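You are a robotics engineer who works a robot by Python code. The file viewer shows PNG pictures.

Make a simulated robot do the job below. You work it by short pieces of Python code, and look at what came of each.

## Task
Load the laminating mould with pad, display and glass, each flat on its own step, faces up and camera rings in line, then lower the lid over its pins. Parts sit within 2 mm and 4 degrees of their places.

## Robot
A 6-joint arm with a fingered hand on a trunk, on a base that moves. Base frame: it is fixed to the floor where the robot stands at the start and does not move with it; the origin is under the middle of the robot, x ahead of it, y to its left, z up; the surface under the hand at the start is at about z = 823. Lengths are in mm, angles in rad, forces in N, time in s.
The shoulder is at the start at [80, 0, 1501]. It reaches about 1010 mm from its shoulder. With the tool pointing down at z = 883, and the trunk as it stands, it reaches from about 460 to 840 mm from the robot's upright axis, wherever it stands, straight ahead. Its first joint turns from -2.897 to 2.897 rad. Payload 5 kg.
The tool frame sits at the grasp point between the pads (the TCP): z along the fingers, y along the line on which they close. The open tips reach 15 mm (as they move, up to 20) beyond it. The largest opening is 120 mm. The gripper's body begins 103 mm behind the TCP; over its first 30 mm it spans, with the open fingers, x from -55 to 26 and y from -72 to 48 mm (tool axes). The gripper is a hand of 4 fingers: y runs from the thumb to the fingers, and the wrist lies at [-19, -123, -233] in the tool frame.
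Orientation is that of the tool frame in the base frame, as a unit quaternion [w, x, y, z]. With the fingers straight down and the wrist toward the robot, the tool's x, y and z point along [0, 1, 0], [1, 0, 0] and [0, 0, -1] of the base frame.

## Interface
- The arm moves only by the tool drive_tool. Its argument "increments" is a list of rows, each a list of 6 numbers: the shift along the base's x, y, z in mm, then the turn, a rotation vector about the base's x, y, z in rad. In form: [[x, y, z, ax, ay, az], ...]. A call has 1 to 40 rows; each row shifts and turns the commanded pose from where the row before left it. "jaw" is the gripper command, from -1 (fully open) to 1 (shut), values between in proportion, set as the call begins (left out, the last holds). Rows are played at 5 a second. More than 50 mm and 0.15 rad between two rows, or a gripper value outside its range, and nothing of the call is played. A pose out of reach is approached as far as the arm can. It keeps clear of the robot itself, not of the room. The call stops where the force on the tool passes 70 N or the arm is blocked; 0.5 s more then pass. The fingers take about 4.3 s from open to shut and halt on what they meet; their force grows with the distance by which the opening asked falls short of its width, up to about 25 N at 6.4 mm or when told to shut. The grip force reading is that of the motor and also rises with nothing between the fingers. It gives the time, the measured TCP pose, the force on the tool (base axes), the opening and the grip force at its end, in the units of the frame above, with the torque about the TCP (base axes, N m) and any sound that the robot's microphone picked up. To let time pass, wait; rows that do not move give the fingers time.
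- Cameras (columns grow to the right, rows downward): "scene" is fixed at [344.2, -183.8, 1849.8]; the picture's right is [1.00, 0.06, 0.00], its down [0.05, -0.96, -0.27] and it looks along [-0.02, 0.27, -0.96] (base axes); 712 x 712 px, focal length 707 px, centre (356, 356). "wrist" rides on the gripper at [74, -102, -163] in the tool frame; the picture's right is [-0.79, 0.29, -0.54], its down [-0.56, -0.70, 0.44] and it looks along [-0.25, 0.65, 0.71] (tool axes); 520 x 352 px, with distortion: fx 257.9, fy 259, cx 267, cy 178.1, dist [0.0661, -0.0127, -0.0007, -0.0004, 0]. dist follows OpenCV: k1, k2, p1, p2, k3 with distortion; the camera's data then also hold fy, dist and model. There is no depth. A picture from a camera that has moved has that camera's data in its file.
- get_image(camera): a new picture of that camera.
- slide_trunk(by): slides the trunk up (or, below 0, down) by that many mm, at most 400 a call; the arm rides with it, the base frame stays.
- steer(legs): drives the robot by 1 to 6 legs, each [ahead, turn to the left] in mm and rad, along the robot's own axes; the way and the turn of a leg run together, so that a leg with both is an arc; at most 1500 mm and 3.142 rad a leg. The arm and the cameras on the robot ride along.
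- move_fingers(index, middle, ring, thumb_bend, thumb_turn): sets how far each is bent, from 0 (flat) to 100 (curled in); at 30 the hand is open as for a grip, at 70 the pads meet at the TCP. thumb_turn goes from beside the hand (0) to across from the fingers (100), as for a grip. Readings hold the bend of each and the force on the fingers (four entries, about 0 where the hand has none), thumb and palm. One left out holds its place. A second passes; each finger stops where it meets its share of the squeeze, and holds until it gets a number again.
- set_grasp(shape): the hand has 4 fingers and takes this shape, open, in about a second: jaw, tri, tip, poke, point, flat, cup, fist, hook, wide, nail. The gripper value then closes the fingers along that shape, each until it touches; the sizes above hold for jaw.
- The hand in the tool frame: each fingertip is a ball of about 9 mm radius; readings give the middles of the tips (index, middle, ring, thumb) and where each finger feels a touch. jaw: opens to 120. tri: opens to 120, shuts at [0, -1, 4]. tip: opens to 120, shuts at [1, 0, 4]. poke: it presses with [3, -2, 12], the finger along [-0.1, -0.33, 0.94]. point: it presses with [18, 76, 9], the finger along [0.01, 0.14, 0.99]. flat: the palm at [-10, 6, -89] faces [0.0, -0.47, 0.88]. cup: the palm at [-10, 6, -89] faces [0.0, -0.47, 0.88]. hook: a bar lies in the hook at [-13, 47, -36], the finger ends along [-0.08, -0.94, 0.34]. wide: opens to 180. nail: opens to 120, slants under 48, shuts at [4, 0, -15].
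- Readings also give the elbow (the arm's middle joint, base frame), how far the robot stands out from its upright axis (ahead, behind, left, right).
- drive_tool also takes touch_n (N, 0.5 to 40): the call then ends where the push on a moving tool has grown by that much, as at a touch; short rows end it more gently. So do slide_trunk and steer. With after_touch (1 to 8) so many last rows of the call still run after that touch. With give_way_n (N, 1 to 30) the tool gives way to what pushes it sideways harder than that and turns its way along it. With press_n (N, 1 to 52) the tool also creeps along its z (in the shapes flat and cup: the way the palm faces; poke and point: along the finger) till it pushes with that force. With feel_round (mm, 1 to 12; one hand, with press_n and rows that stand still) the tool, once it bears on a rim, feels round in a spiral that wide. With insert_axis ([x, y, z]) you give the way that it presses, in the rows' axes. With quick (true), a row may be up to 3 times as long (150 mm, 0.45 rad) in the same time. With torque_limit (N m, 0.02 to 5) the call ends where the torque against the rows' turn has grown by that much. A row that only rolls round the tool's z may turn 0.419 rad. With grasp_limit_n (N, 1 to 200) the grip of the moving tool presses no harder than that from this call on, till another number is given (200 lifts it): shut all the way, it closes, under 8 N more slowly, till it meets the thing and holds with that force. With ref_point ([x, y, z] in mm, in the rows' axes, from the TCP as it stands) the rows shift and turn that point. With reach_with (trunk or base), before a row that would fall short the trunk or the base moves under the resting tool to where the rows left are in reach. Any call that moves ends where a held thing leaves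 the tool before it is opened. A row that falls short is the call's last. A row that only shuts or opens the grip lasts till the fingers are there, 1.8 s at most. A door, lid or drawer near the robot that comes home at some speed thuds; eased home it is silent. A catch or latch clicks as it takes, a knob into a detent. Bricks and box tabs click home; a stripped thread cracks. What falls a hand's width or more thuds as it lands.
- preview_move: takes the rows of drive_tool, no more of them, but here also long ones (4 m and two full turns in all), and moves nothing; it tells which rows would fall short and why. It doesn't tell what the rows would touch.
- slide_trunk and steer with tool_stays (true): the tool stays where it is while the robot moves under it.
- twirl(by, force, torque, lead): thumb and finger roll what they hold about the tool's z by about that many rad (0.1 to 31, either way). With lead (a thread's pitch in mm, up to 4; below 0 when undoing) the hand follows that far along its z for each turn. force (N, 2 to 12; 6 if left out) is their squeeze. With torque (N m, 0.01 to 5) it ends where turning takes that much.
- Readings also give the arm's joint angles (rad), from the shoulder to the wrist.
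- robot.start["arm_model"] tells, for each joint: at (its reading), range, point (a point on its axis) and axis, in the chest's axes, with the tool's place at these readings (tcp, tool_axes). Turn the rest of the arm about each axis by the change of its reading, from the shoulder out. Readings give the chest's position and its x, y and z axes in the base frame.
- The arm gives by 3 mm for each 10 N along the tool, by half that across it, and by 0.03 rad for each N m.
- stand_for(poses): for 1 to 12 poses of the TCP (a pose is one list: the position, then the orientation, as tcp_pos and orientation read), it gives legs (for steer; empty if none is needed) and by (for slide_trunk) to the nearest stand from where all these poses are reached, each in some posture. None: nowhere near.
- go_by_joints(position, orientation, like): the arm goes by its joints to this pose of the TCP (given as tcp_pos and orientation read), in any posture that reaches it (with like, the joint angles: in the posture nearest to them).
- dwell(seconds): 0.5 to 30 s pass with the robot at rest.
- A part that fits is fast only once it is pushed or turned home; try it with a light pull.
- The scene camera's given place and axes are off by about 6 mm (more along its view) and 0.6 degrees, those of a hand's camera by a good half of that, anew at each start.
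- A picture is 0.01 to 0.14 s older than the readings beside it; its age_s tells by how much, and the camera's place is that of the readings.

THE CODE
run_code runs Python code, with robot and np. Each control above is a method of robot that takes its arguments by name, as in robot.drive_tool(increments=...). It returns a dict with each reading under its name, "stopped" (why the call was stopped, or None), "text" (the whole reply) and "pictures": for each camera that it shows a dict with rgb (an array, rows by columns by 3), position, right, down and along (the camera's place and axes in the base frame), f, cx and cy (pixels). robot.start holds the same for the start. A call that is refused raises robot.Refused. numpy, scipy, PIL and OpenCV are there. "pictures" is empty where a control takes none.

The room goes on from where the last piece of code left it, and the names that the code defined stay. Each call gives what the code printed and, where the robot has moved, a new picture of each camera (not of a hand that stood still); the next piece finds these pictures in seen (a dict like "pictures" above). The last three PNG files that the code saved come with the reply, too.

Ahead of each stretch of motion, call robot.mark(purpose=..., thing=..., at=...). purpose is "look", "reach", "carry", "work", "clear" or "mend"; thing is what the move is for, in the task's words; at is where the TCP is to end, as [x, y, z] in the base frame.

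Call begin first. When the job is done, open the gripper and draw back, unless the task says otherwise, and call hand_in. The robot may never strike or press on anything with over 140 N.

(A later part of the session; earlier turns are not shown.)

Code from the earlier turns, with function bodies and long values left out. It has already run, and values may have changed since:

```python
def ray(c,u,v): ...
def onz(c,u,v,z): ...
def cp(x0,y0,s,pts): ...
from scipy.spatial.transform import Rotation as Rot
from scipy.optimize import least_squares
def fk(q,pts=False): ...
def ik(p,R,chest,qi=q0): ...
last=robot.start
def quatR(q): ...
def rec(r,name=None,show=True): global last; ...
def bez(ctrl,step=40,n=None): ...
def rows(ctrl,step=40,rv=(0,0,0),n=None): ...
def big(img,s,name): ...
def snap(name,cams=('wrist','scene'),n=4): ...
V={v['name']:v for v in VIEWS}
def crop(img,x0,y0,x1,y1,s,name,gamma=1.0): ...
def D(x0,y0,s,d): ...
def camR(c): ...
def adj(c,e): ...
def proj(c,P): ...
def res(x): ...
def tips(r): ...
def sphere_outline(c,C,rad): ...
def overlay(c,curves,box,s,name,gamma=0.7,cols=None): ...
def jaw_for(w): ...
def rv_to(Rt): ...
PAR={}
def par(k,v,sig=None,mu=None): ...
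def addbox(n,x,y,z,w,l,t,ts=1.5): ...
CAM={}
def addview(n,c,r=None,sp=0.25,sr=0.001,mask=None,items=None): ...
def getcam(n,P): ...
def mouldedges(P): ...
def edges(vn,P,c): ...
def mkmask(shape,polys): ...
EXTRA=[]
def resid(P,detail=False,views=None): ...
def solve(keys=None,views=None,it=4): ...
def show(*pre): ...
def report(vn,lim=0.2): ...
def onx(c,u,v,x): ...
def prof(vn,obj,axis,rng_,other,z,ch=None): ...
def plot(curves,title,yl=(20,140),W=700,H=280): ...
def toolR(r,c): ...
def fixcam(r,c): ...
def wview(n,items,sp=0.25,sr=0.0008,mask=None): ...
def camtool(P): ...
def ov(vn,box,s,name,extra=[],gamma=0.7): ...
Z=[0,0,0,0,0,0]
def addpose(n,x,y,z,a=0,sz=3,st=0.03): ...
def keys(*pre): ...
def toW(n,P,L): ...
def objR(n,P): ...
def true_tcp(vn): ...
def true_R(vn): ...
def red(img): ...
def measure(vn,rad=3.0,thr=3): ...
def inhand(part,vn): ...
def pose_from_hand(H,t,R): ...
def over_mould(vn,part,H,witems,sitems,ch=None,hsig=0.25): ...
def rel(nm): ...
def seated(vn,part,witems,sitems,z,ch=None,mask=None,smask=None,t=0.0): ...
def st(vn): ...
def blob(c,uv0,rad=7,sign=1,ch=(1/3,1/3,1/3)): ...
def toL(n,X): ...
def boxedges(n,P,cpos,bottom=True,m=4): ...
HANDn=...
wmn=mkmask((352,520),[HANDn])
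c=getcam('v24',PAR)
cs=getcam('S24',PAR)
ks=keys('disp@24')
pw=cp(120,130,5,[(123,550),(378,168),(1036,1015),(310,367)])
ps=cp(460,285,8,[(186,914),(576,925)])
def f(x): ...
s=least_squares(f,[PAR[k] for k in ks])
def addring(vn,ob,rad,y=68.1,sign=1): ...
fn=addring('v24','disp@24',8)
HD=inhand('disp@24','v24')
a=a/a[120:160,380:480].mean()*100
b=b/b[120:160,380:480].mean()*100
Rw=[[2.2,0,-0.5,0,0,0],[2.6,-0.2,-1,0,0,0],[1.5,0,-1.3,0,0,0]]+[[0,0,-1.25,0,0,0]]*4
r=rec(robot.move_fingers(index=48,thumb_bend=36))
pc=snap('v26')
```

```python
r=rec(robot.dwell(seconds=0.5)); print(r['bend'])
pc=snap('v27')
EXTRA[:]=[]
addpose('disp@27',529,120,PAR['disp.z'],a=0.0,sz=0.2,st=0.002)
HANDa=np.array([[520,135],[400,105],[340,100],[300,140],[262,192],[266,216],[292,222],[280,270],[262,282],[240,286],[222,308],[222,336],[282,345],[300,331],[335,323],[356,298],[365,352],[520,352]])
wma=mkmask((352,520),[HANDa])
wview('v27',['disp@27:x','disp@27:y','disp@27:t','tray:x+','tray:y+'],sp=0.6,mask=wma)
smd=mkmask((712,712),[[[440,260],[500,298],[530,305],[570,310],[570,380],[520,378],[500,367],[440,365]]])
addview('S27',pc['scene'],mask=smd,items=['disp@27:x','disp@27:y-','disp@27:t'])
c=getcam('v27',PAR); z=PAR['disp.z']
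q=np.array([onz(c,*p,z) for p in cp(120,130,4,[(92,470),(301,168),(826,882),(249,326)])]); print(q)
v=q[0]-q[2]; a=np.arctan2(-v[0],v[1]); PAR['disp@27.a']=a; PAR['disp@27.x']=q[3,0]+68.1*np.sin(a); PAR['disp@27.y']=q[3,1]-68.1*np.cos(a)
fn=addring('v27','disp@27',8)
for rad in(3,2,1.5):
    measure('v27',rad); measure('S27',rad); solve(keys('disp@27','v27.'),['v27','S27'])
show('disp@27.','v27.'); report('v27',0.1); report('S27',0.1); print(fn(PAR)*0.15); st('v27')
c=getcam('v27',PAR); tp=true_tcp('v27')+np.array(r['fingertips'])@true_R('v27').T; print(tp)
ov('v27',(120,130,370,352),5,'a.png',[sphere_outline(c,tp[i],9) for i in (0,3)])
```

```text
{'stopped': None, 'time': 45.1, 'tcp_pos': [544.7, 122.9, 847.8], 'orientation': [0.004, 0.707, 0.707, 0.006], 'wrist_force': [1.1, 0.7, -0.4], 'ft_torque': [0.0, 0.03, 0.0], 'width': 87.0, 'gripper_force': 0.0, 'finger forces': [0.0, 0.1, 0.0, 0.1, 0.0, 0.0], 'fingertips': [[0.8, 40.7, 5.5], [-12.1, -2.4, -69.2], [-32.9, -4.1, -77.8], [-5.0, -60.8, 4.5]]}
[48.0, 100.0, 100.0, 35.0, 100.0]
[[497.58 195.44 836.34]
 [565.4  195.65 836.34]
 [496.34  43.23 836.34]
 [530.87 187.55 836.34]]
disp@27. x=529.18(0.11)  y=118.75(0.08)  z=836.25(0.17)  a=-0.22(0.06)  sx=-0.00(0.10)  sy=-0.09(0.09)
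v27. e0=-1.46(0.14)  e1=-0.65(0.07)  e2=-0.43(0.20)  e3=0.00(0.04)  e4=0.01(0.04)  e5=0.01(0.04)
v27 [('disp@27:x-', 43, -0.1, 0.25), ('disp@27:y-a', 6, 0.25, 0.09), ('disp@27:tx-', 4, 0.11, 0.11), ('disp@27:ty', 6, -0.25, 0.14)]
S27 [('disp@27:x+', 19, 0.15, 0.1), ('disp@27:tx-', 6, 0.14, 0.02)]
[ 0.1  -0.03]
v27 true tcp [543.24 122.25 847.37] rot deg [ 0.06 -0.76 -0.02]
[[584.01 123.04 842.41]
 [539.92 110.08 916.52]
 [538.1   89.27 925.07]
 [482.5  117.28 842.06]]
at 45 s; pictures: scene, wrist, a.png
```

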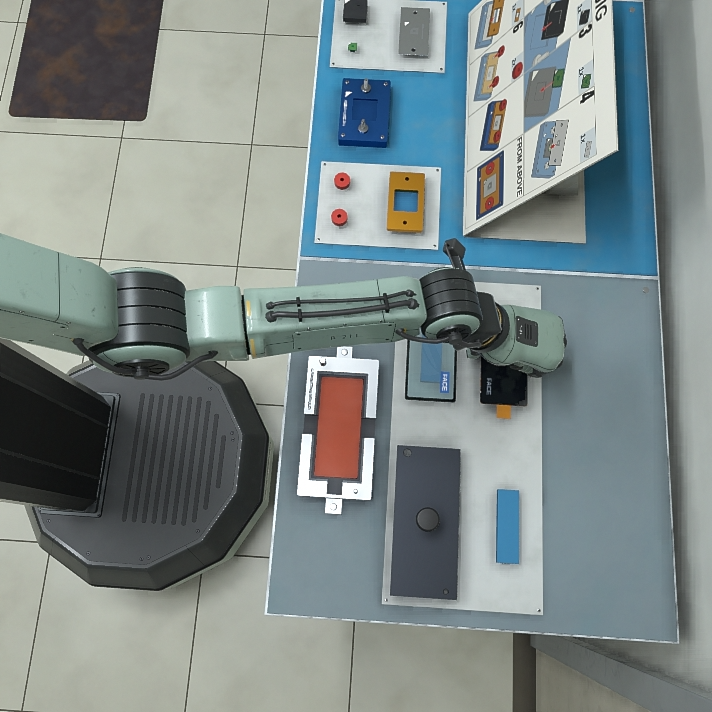

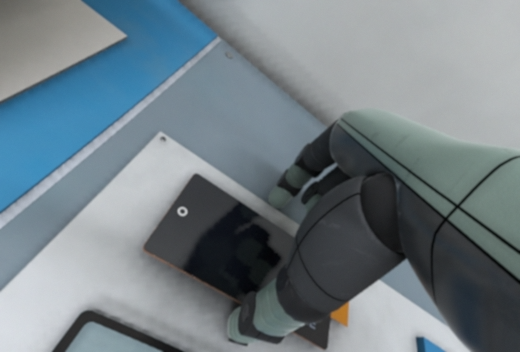

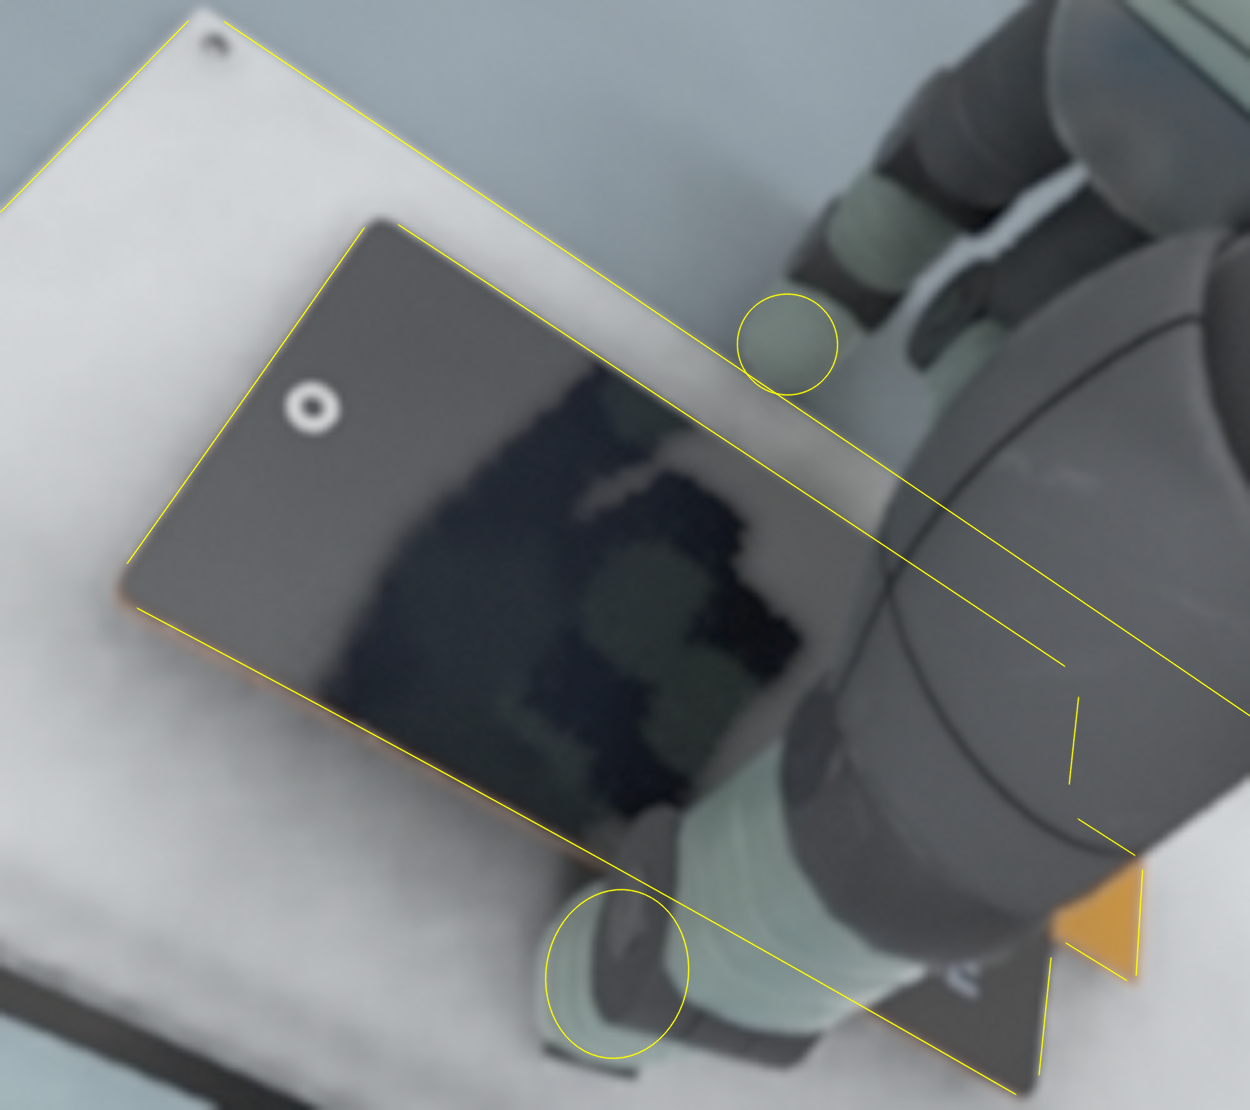

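```python
robot.mark(purpose='mend',thing='display',at=[540.2,118.8,840.8])
Rw=[[-1.2,-1.5,-1,0,0,0],[-0.9,-1.3,-2,0,0,0],[0,-0.3,-1.5,0,0,0]]+[[0,0,-0.7,0,0,0]]*3
r=rec(robot.drive_tool(increments=Rw,touch_n=2.0)); print(r.get('touch'))
pc=snap('v28',cams=('wrist',))
wview('v28',['disp@27:x','disp@27:y','disp@27:t','tray:x+','tray:y+'],sp=0.8,mask=wma)
EXTRA[:]=[]
for rad in(3,1.5):
    measure('v28',rad); solve(keys('v28.'),['v28'])
show('v28.'); report('v28'); st('v28')
```

```text
{'stopped': None, 'time': 46.6, 'tcp_pos': [540.9, 120.0, 840.8], 'orientation': [0.005, 0.706, 0.708, 0.003], 'wrist_force': [-1.0, -0.3, -0.7], 'ft_torque': [0.01, 0.01, 0.03], 'width': 87.9, 'gripper_force': 0.1, 'finger forces': [0.1, 0.0, 0.1, 0.0, 0.1, 0.1], 'fingertips': [[8.5, 40.9, 4.9], [-12.1, -2.4, -69.2], [-32.9, -4.1, -77.8], [-5.0, -60.8, 4.5]]}
None
v28. e0=-0.23(0.08)  e1=-0.19(0.05)  e2=-0.25(0.10)  e3=0.05(0.04)  e4=-0.01(0.04)  e5=-0.05(0.03)
v28 [('disp@27:tx-', 4, 0.24, 0.16), ('disp@27:ty', 6, -0.33, 0.1)]
v28 true tcp [540.67 119.81 840.55] rot deg [-0.02 -0.73  0.01]
at 47 s; pictures: scene, wrist
```

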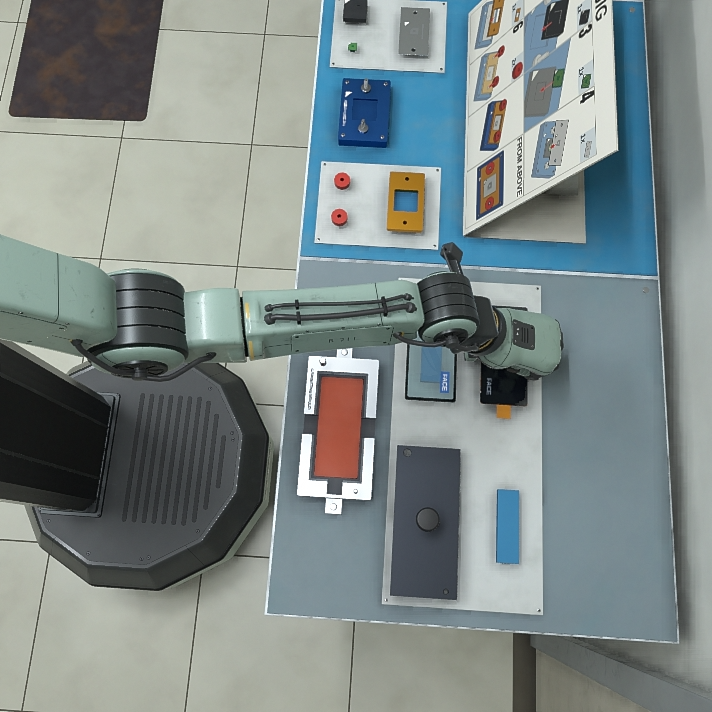

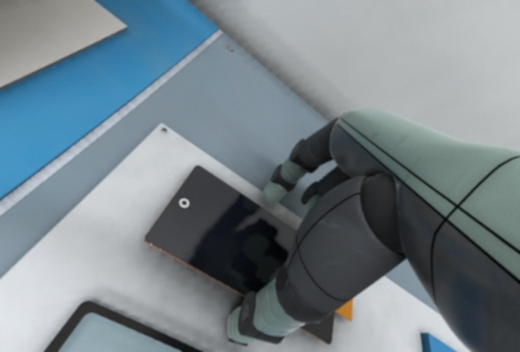

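```python
r=rec(robot.move_fingers(index=50,thumb_bend=37,thumb_turn=92)); print(r['bend'],r.get('touch'))
r=rec(robot.drive_tool(increments=rows([[0,0,0],[0,-8.5,0]],n=4))); print(r['bend'],r.get('touch'))
pc=snap('v29',cams=('wrist',))
HANDb=np.array([[520,135],[400,105],[340,100],[295,138],[254,192],[258,216],[292,222],[276,262],[232,275],[210,300],[210,330],[272,345],[300,331],[335,323],[356,298],[365,352],[520,352]])
wmb=mkmask((352,520),[HANDb])
wview('v29',['disp@27:x','disp@27:y+','tray:x+','tray:y+'],sp=0.8,mask=wmb)
for rad in(3,1.5):
    measure('v29',rad); solve(keys('v29.'),['v29'])
show('v29.'); report('v29'); st('v29')
c=getcam('v29',PAR); tp=true_tcp('v29')+np.array(r['fingertips'])@true_R('v29').T; print(tp[[0,3]])
ov('v29',(120,130,370,352),5,'a.png',[sphere_outline(c,tp[i],9) for i in (0,3)])
```

```text
{'stopped': None, 'time': 47.9, 'tcp_pos': [541.1, 120.0, 841.0], 'orientation': [0.004, 0.708, 0.707, 0.005], 'wrist_force': [-1.0, -0.4, 0.3], 'ft_torque': [-0.03, -0.02, -0.03], 'width': 85.0, 'gripper_force': 0.1, 'finger forces': [0.0, 0.1, 0.0, 0.0, 0.1, 0.0], 'fingertips': [[7.3, 38.8, 5.3], [-12.1, -2.4, -69.2], [-32.9, -4.1, -77.8], [7.0, -60.7, 3.8]]}
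[50.0, 100.0, 100.0, 37.0, 95.0] None
{'stopped': None, 'time': 49.1, 'tcp_pos': [541.6, 110.8, 839.9], 'orientation': [0.004, 0.708, 0.707, 0.005], 'wrist_force': [-0.5, -0.5, -0.4], 'ft_torque': [0.01, 0.02, 0.0], 'width': 85.5, 'gripper_force': 0.1, 'finger forces': [0.1, 0.0, 0.0, 0.0, 0.0, 0.0], 'fingertips': [[7.3, 38.8, 5.3], [-12.1, -2.4, -69.2], [-32.9, -4.1, -77.8], [14.5, -60.8, 3.6]]}
[50.0, 100.0, 100.0, 36.0, 92.0] None
v29. e0=-0.92(0.12)  e1=0.19(0.06)  e2=1.04(0.22)  e3=-0.00(0.04)  e4=0.00(0.04)  e5=0.00(0.04)
v29 []
v29 true tcp [540.68 110.99 840.94] rot deg [-0.01 -0.78 -0.02]
[[579.55 118.28 836.17]
 [479.94 125.52 836.5 ]]
at 49 s; pictures: scene, wrist, a.png
```

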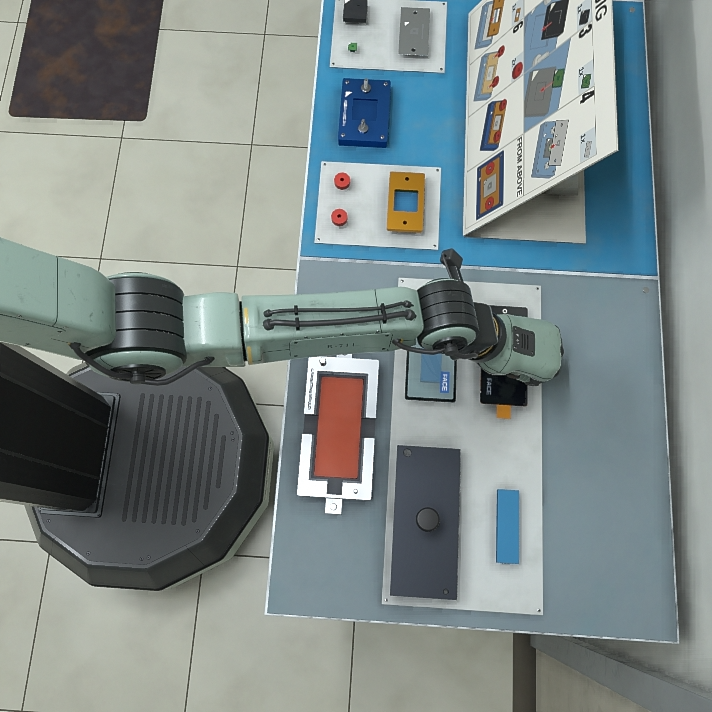

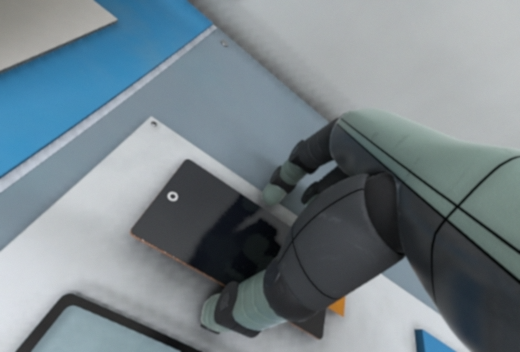

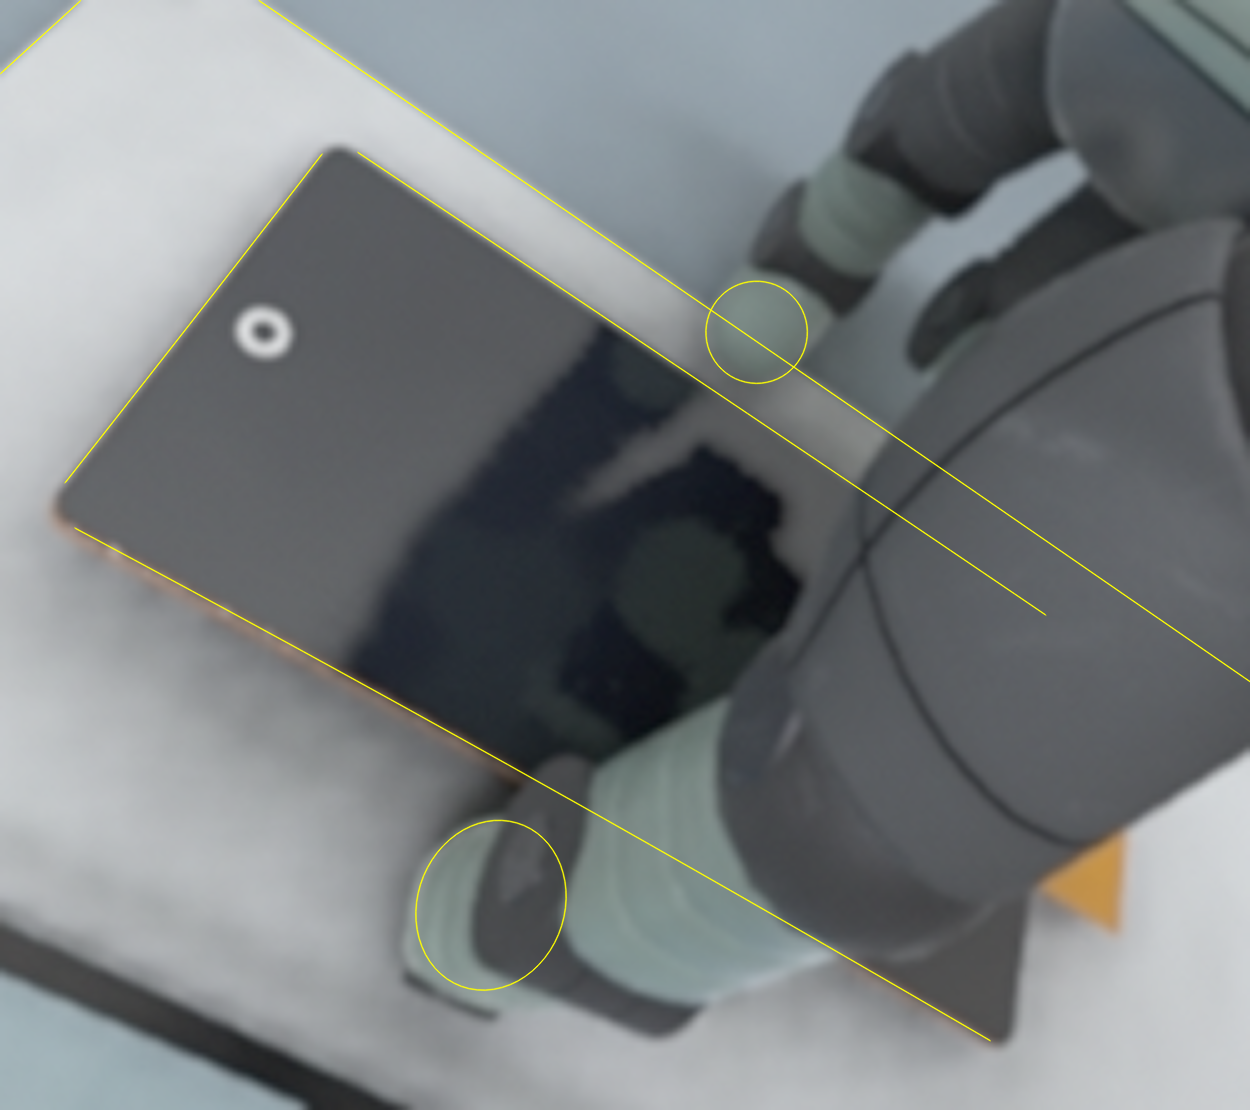

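```python
r=rec(robot.move_fingers(index=52,thumb_bend=39.5,thumb_turn=95)); print(r['bend'],r.get('touch'))
r=rec(robot.drive_tool(increments=[[0,0,-0.5,0,0,0],Z,Z])); print(r['bend'],r.get('touch'),r.get('mean force'))
pc=snap('v30',cams=('wrist',))
wview('v30',['disp@27:x','disp@27:y+','tray:x+','tray:y+'],sp=0.8,mask=wmb)
for rad in(3,1.5):
    measure('v30',rad); solve(keys('v30.'),['v30'])
show('v30.'); report('v30'); st('v30')
c=getcam('v30',PAR); tp=true_tcp('v30')+np.array(r['fingertips'])@true_R('v30').T; print(tp[[0,3]])
ov('v30',(120,130,370,352),5,'a.png',[sphere_outline(c,tp[i],9) for i in (0,3)])
```

```text
{'stopped': None, 'time': 49.9, 'tcp_pos': [541.6, 110.7, 839.9], 'orientation': [0.004, 0.708, 0.707, 0.005], 'wrist_force': [-1.1, 0.3, 0.1], 'ft_torque': [0.02, 0.02, 0.03], 'width': 79.0, 'gripper_force': 0.1, 'finger forces': [0.0, 0.0, 0.1, 0.1, 0.2, 0.0], 'fingertips': [[8.3, 36.0, 4.8], [-12.1, -2.4, -69.2], [-32.9, -4.1, -77.8], [9.2, -58.8, 4.5]]}
[52.0, 100.0, 100.0, 39.0, 95.0] None
{'stopped': None, 'time': 50.6, 'tcp_pos': [541.6, 110.7, 839.9], 'orientation': [0.004, 0.707, 0.707, 0.004], 'wrist_force': [0.2, -1.3, 0.1], 'ft_torque': [-0.01, 0.01, 0.0], 'width': 78.9, 'gripper_force': 0.6, 'finger forces': [0.0, 0.1, 0.1, 0.0, 0.1, 0.1], 'fingertips': [[8.3, 36.0, 4.8], [-12.1, -2.4, -69.2], [-32.9, -4.1, -77.8], [9.2, -58.8, 4.5]]}
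[52.0, 100.0, 100.0, 39.0, 95.0] None [-0.57, 0.24, 0.37]
v30. e0=-0.77(0.12)  e1=0.12(0.06)  e2=1.21(0.22)  e3=0.01(0.04)  e4=0.00(0.04)  e5=-0.01(0.04)
v30 []
v30 true tcp [540.83 110.82 841.11] rot deg [-0.05 -0.74 -0.01]
[[576.89 119.11 836.77]
 [482.1  120.02 835.84]]
at 51 s; pictures: scene, wrist, a.png
```

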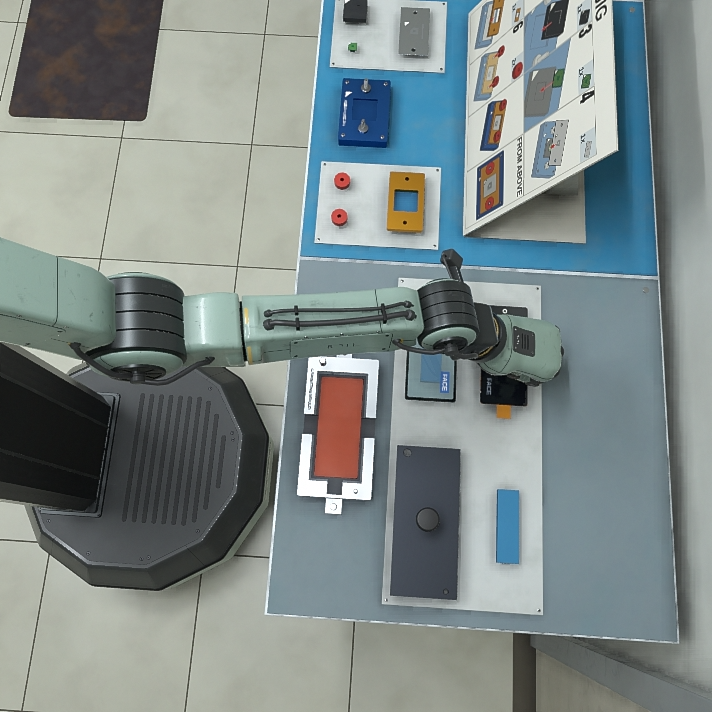

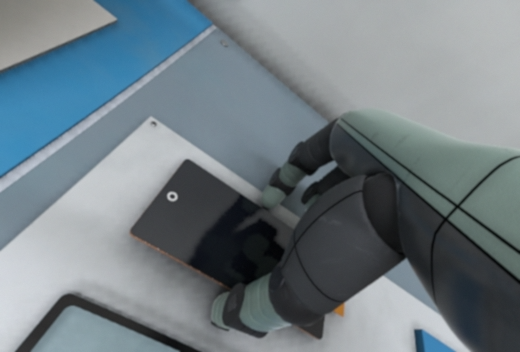

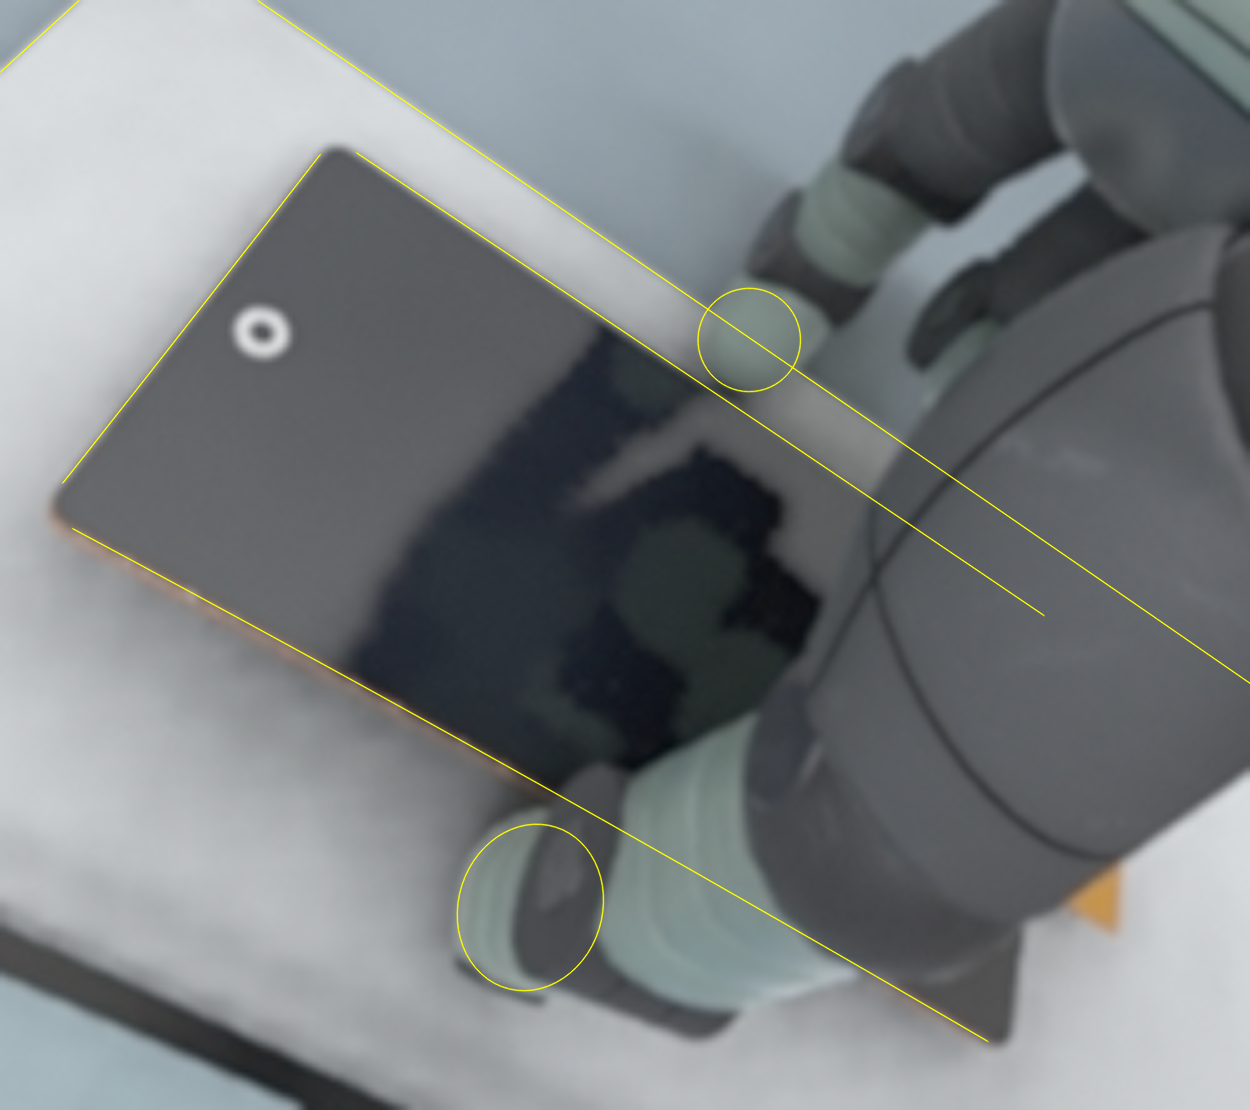

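```python
r=rec(robot.drive_tool(increments=[[0,0,-0.5,0,0,0]])); print(r['bend'],r.get('touch'))
r=rec(robot.move_fingers(index=59,thumb_bend=43.5,thumb_turn=95.6)); print(r['bend'],r.get('touch'))
r=rec(robot.dwell(seconds=0.6)); print(r['bend'],r.get('touch'),r.get('mean force'))
pc=snap('v31')
addpose('disp@31',PAR['disp@27.x'],PAR['disp@27.y'],PAR['disp.z'],a=PAR['disp@27.a'],sz=0.3,st=0.01)
wview('v31',['disp@31:x','disp@31:y','disp@31:t','tray:x+','tray:y+'],sp=0.8,mask=wmb)
addview('S31',pc['scene'],mask=mkmask((712,712),[[[440,260],[500,298],[530,305],[570,310],[570,387],[520,385],[500,374],[440,372]]]),items=['disp@31:x','disp@31:y-','disp@31:t'])
EXTRA[:]=[]; fn=addring('v31','disp@31',8)
for rad in(3,2,1.5):
    measure('v31',rad); measure('S31',rad); solve(keys('disp@31','v31.'),['v31','S31'])
show('disp@31.','v31.'); report('v31'); report('S31'); st('v31')
c=getcam('v31',PAR); tp=true_tcp('v31')+np.array(r['fingertips'])@true_R('v31').T; print(tp[[0,3]])
ov('v31',(120,130,370,352),5,'a.png',[sphere_outline(c,tp[i],9) for i in (0,3)])
```

```text
{'stopped': None, 'time': 50.9, 'tcp_pos': [541.6, 110.7, 839.9], 'orientation': [0.005, 0.707, 0.707, 0.004], 'wrist_force': [-0.6, 0.5, 0.5], 'ft_torque': [0.02, 0.0, -0.01], 'width': 78.9, 'gripper_force': 0.1, 'finger forces': [0.0, 0.0, 0.0, 0.0, 0.1, 0.0], 'fingertips': [[8.3, 36.0, 4.8], [-12.1, -2.4, -69.2], [-32.9, -4.1, -77.8], [9.2, -58.8, 4.5]]}
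[52.0, 100.0, 100.0, 39.0, 95.0] None
{'stopped': None, 'time': 52.2, 'tcp_pos': [541.6, 110.4, 840.9], 'orientation': [0.006, 0.707, 0.707, 0.006], 'wrist_force': [1.4, 0.6, 2.7], 'ft_torque': [0.01, -0.06, 0.01], 'width': 70.4, 'gripper_force': 2.2, 'finger forces': [3.5, 0.0, 0.0, 0.1, 2.2, 0.1], 'fingertips': [[7.3, 33.1, 5.7], [-12.1, -2.4, -69.2], [-32.9, -4.1, -77.8], [10.2, -51.9, 4.6]]}
[53.0, 100.0, 100.0, 44.0, 96.0] [[10.1, 30.3, 10.2], None, None, [8.9, -46.2, 6.3]]
{'stopped': None, 'time': 52.8, 'tcp_pos': [541.3, 110.3, 840.8], 'orientation': [0.005, 0.707, 0.707, 0.007], 'wrist_force': [-0.3, 0.1, 2.0], 'ft_torque': [0.04, -0.07, 0.04], 'width': 70.3, 'gripper_force': 3.0, 'finger forces': [3.5, 0.0, 0.1, 0.0, 2.0, 0.0], 'fingertips': [[7.3, 33.1, 5.7], [-12.1, -2.4, -69.2], [-32.9, -4.1, -77.8], [12.0, -52.9, 3.4]]}
[54.0, 100.0, 100.0, 44.0, 95.0] [[11.2, 30.5, 11.6], None, None, [11.2, -48.6, 7.0]] [0.37, -0.1, 2.38]
disp@31. x=531.79(0.15)  y=120.41(0.09)  z=836.21(0.23)  a=-3.60(0.11)  sx=-0.28(0.24)  sy=-0.10(0.23)
v31. e0=-0.43(0.20)  e1=0.77(0.09)  e2=0.86(0.27)  e3=-0.00(0.04)  e4=0.00(0.04)  e5=-0.00(0.04)
v31 []
S31 []
v31 true tcp [540.87 111.07 841.66] rot deg [ 0.11 -1.01  0.03]
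[[574.06 118.4  836.56]
 [488.03 123.05 837.35]]
at 53 s; pictures: scene, wrist, a.png
```

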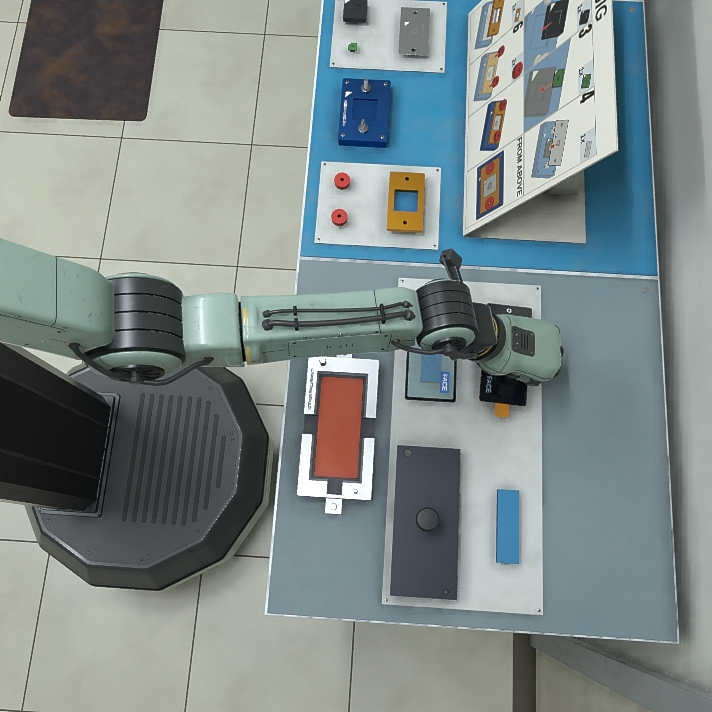

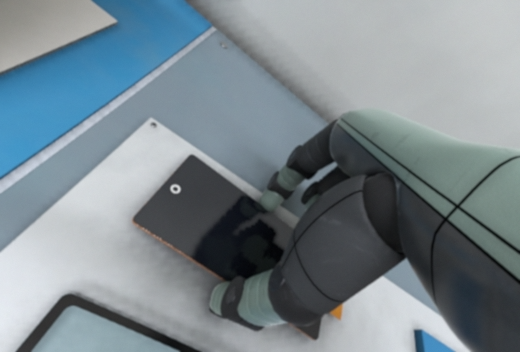

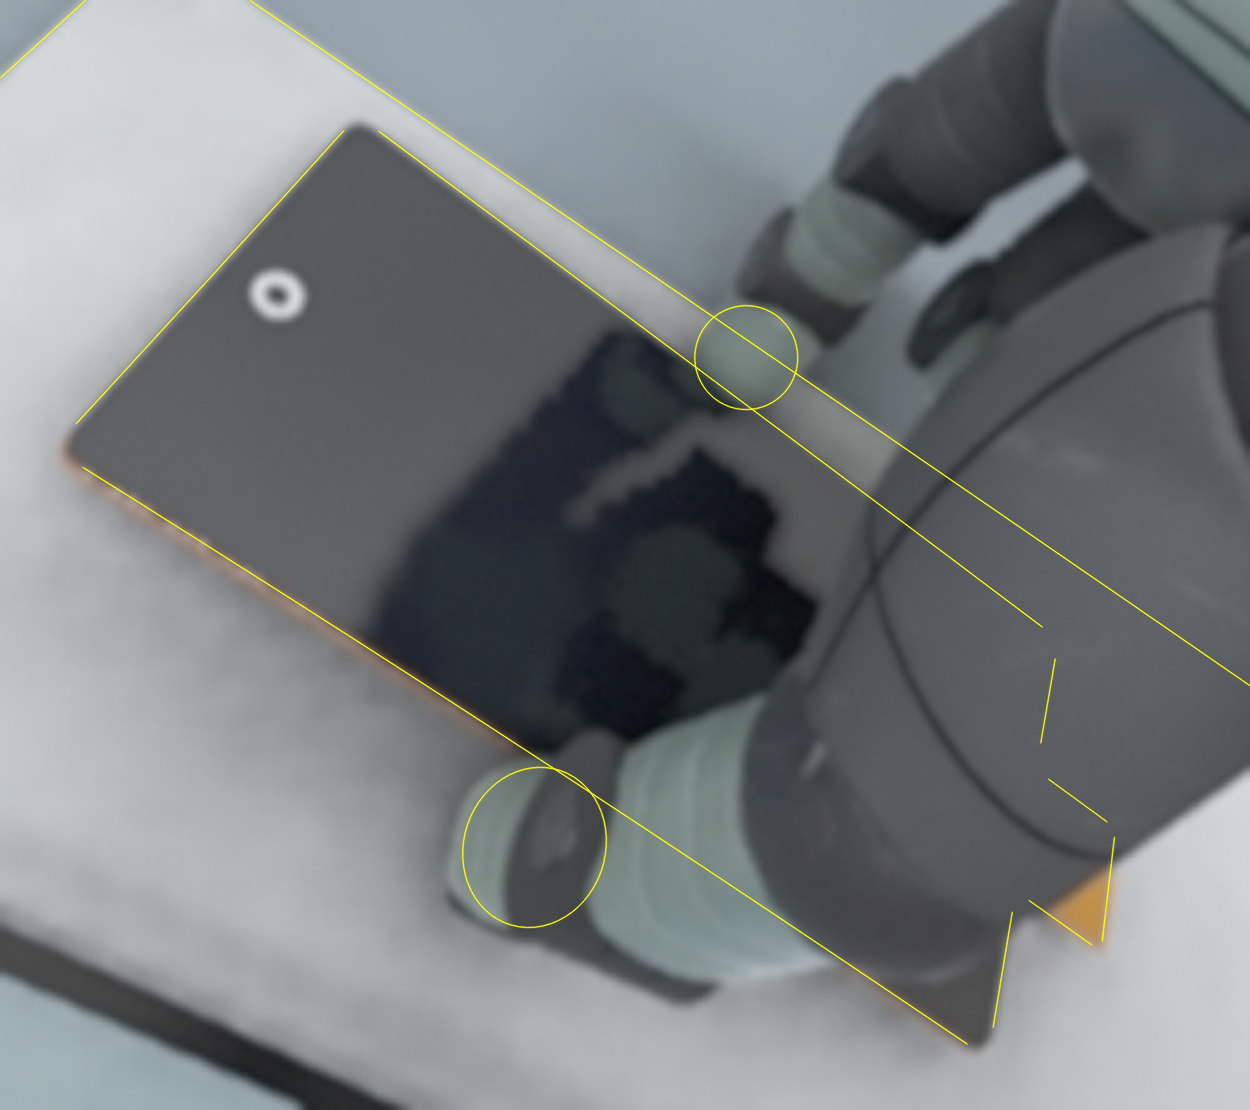

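```python
robot.mark(purpose='carry',thing='display',at=[300,-13,843])
r=rec(robot.drive_tool(increments=[[0,0,1,0,0,0],[0,0,1.2,0,0,0],[0,0,1.3,0,0,0],[0,0,1.7,0,0,0],[0,0,2,0,0,0],Z,Z])); print(r['bend'],r.get('touch'),r.get('mean force'))
smd2=CAM['S31']['mask']
def disp_on_tray(vn,prev):
    pc=snap(vn); nm='disp@'+vn[1:]; sn='S'+vn[1:]
    H=inhand('disp@'+prev[1:],prev)
    wview(vn,[nm+':x',nm+':y',nm+':t','tray:x+','tray:y+'],sp=0.8,mask=wmb); CAM[vn]['held']=nm
    p,a,sx,sy=pose_from_hand(H,true_tcp(vn),true_R(vn)); addpose(nm,*p,a=a,st=0.1); PAR[nm+'.sx']=sx; PAR[nm+'.sy']=sy
    addview(sn,pc['scene'],mask=smd2,items=[nm+':x',nm+':y-',nm+':t'])
    EXTRA[:]=[]; fn=addring(vn,nm,8)
    for rad in(4,3,2,1.5):
        measure(vn,rad); measure(sn,min(rad,3)); solve(keys(nm,vn+'.'),[vn,sn])
    show(nm+'.',vn+'.'); report(vn); report(sn); st(vn)
    H2=inhand(nm,vn); print('in hand',H[0],'->',H2[0],np.degrees(Rot.from_matrix(H2[1]@H[1].T).as_rotvec()))
    ov(vn,(120,130,370,352),4,'a.png')
disp_on_tray('v32','v31')
```

```text
{'stopped': None, 'time': 54.3, 'tcp_pos': [539.5, 111.6, 847.7], 'orientation': [0.005, 0.707, 0.707, 0.005], 'wrist_force': [-0.5, 0.0, 0.1], 'ft_torque': [-0.01, 0.01, 0.01], 'width': 69.8, 'gripper_force': 2.2, 'finger forces': [1.9, 0.0, 0.1, 0.0, 1.9, 0.0], 'fingertips': [[7.0, 30.2, 7.0], [-12.1, -2.4, -69.2], [-32.9, -4.1, -77.8], [15.3, -54.2, 3.0]]}
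[54.0, 100.0, 100.0, 41.0, 94.0] [[7.9, 24.2, 6.2], None, None, [14.3, -44.9, 6.4]] [0.28, 0.19, -0.49]
disp@32. x=528.25(0.24)  y=121.96(0.13)  z=845.65(0.45)  a=-4.86(0.20)  sx=-3.88(0.29)  sy=4.44(0.32)
v32. e0=1.46(0.30)  e1=0.33(0.12)  e2=-0.67(0.42)  e3=0.05(0.04)  e4=0.01(0.05)  e5=0.01(0.04)
v32 [('disp@32:x+', 36, -0.05, 0.47), ('disp@32:x-', 33, 0.07, 0.48), ('disp@32:y-a', 3, -0.61, 0.33), ('tray:y+', 58, -0.21, 0.14)]
S32 [('disp@32:x+', 13, -0.28, 0.17), ('disp@32:y-a', 8, -0.37, 0.09), ('disp@32:y-b', 8, -0.3, 0.22), ('disp@32:ty', 8, -0.53, 0.21)]
v32 true tcp [540.96 111.93 847.03] rot deg [ 0.08 -0.9   0.01]
in hand [ 9.34 -9.17  5.31] -> [ 10.03 -12.73   1.19] [3.14 4.8  1.49]
at 54 s; pictures: scene, wrist, a.png
```

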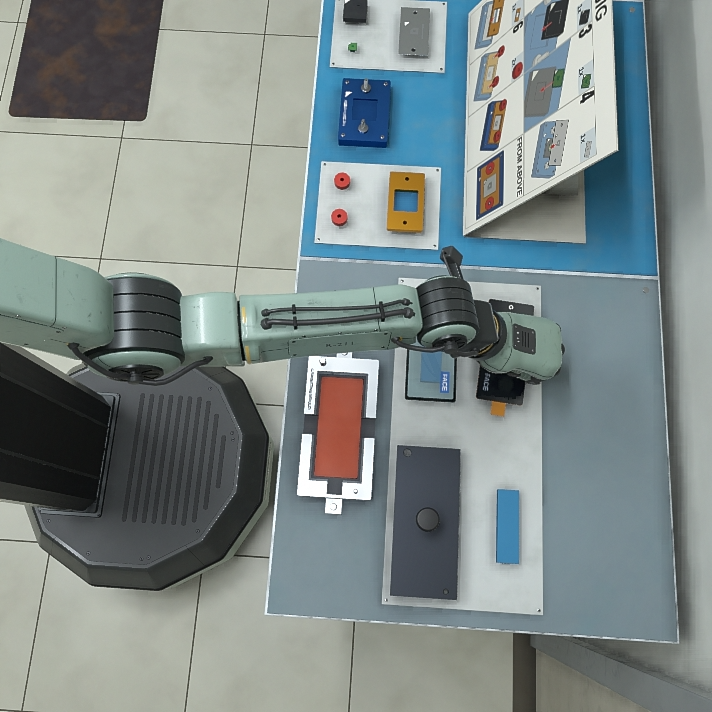

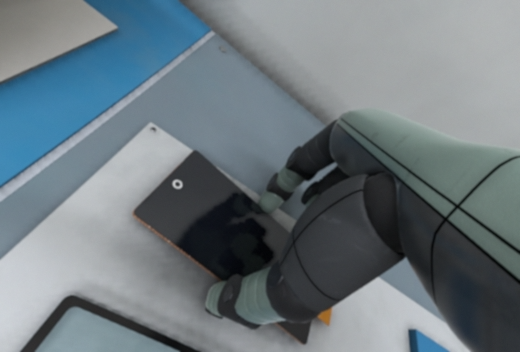

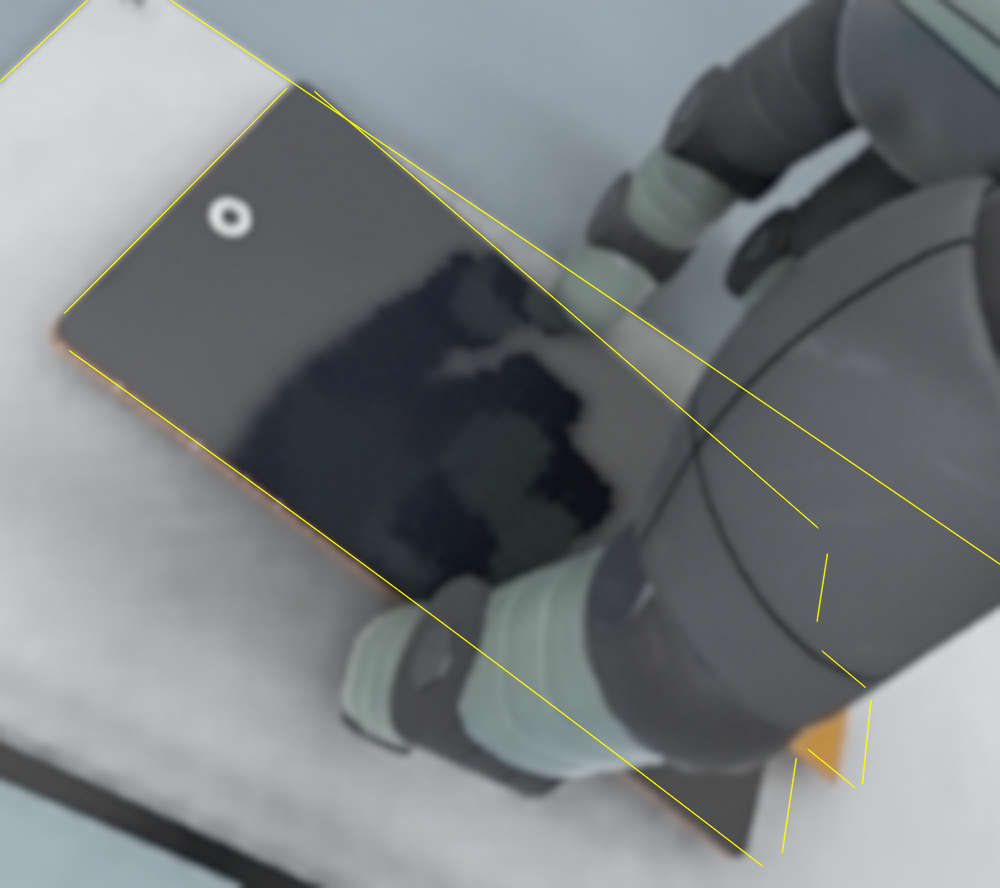

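```python
def init_pts(vn,nm,pw,Lw,ps=None,Ls=None):
    c=getcam(vn,PAR); cs=getcam('S0',PAR); ks=keys(nm+'.')
    def f(x):
        P=dict(PAR); P.update(zip(ks,x)); z=x[2]
        o=[(proj(c,toW(nm,P,[[a,b,z] for a,b in Lw]))-pw).ravel()]
        if ps is not None: o.append((proj(cs,toW(nm,P,[[a,b,z] for a,b in Ls]))-ps).ravel())
        return np.concatenate(o)
    s=least_squares(f,[PAR[k] for k in ks]); PAR.update(zip(ks,s.x)); print(s.fun.round(1))
for i in range(6): PAR['v32.e%d'%i]=0
rs=blob(V['v32']['pics']['scene'],(511,307),4)
init_pts('v32','disp@32',cp(120,130,4,[(50,330),(300,77),(746,860),(230,216)]),[(-34.1,76.2),(34.1,76.2),(-34.1,-76.2),(0,68.1)],[rs],[(0,68.1)])
for rad in(2,1.5):
    measure('v32',rad); measure('S32',rad); solve(keys('disp@32','v32.'),['v32','S32'])
show('disp@32.','v32.'); report('v32'); report('S32'); st('v32')
H=inhand('disp@32','v32'); print(H[0],H[0]+H[1]@[34.1,0,0],H[0]+H[1]@[-34.1,0,0])
c=getcam('v32',PAR); tp=true_tcp('v32')+np.array(last['fingertips'])@true_R('v32').T; print(tp[[0,3]])
ov('v32',(120,130,370,352),5,'a.png',[sphere_outline(c,tp[i],9) for i in (0,3)])
ov('S32',(460,285,570,425),7,'b.png')
```

```text
[-0.2 -0.2 -0.1 -0.1  0.  -0.   0.2  0.1 -0.4  0.4]
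disp@32. x=529.93(0.22)  y=122.37(0.11)  z=840.87(0.40)  a=-5.70(0.17)  sx=-0.62(0.27)  sy=4.83(0.30)
v32. e0=0.52(0.24)  e1=0.25(0.10)  e2=0.42(0.36)  e3=-0.00(0.04)  e4=0.00(0.05)  e5=-0.01(0.04)
v32 []
S32 []
v32 true tcp [540.02 111.85 848.12] rot deg [ 0.02 -0.91 -0.  ]
[ 10.51 -10.2    7.09] [ 7.12 23.72  8.  ] [ 13.9  -44.12   6.19]
[[570.33 118.85 841.6 ]
 [485.87 127.16 844.27]]
at 54 s; pictures: a.png, b.png
```

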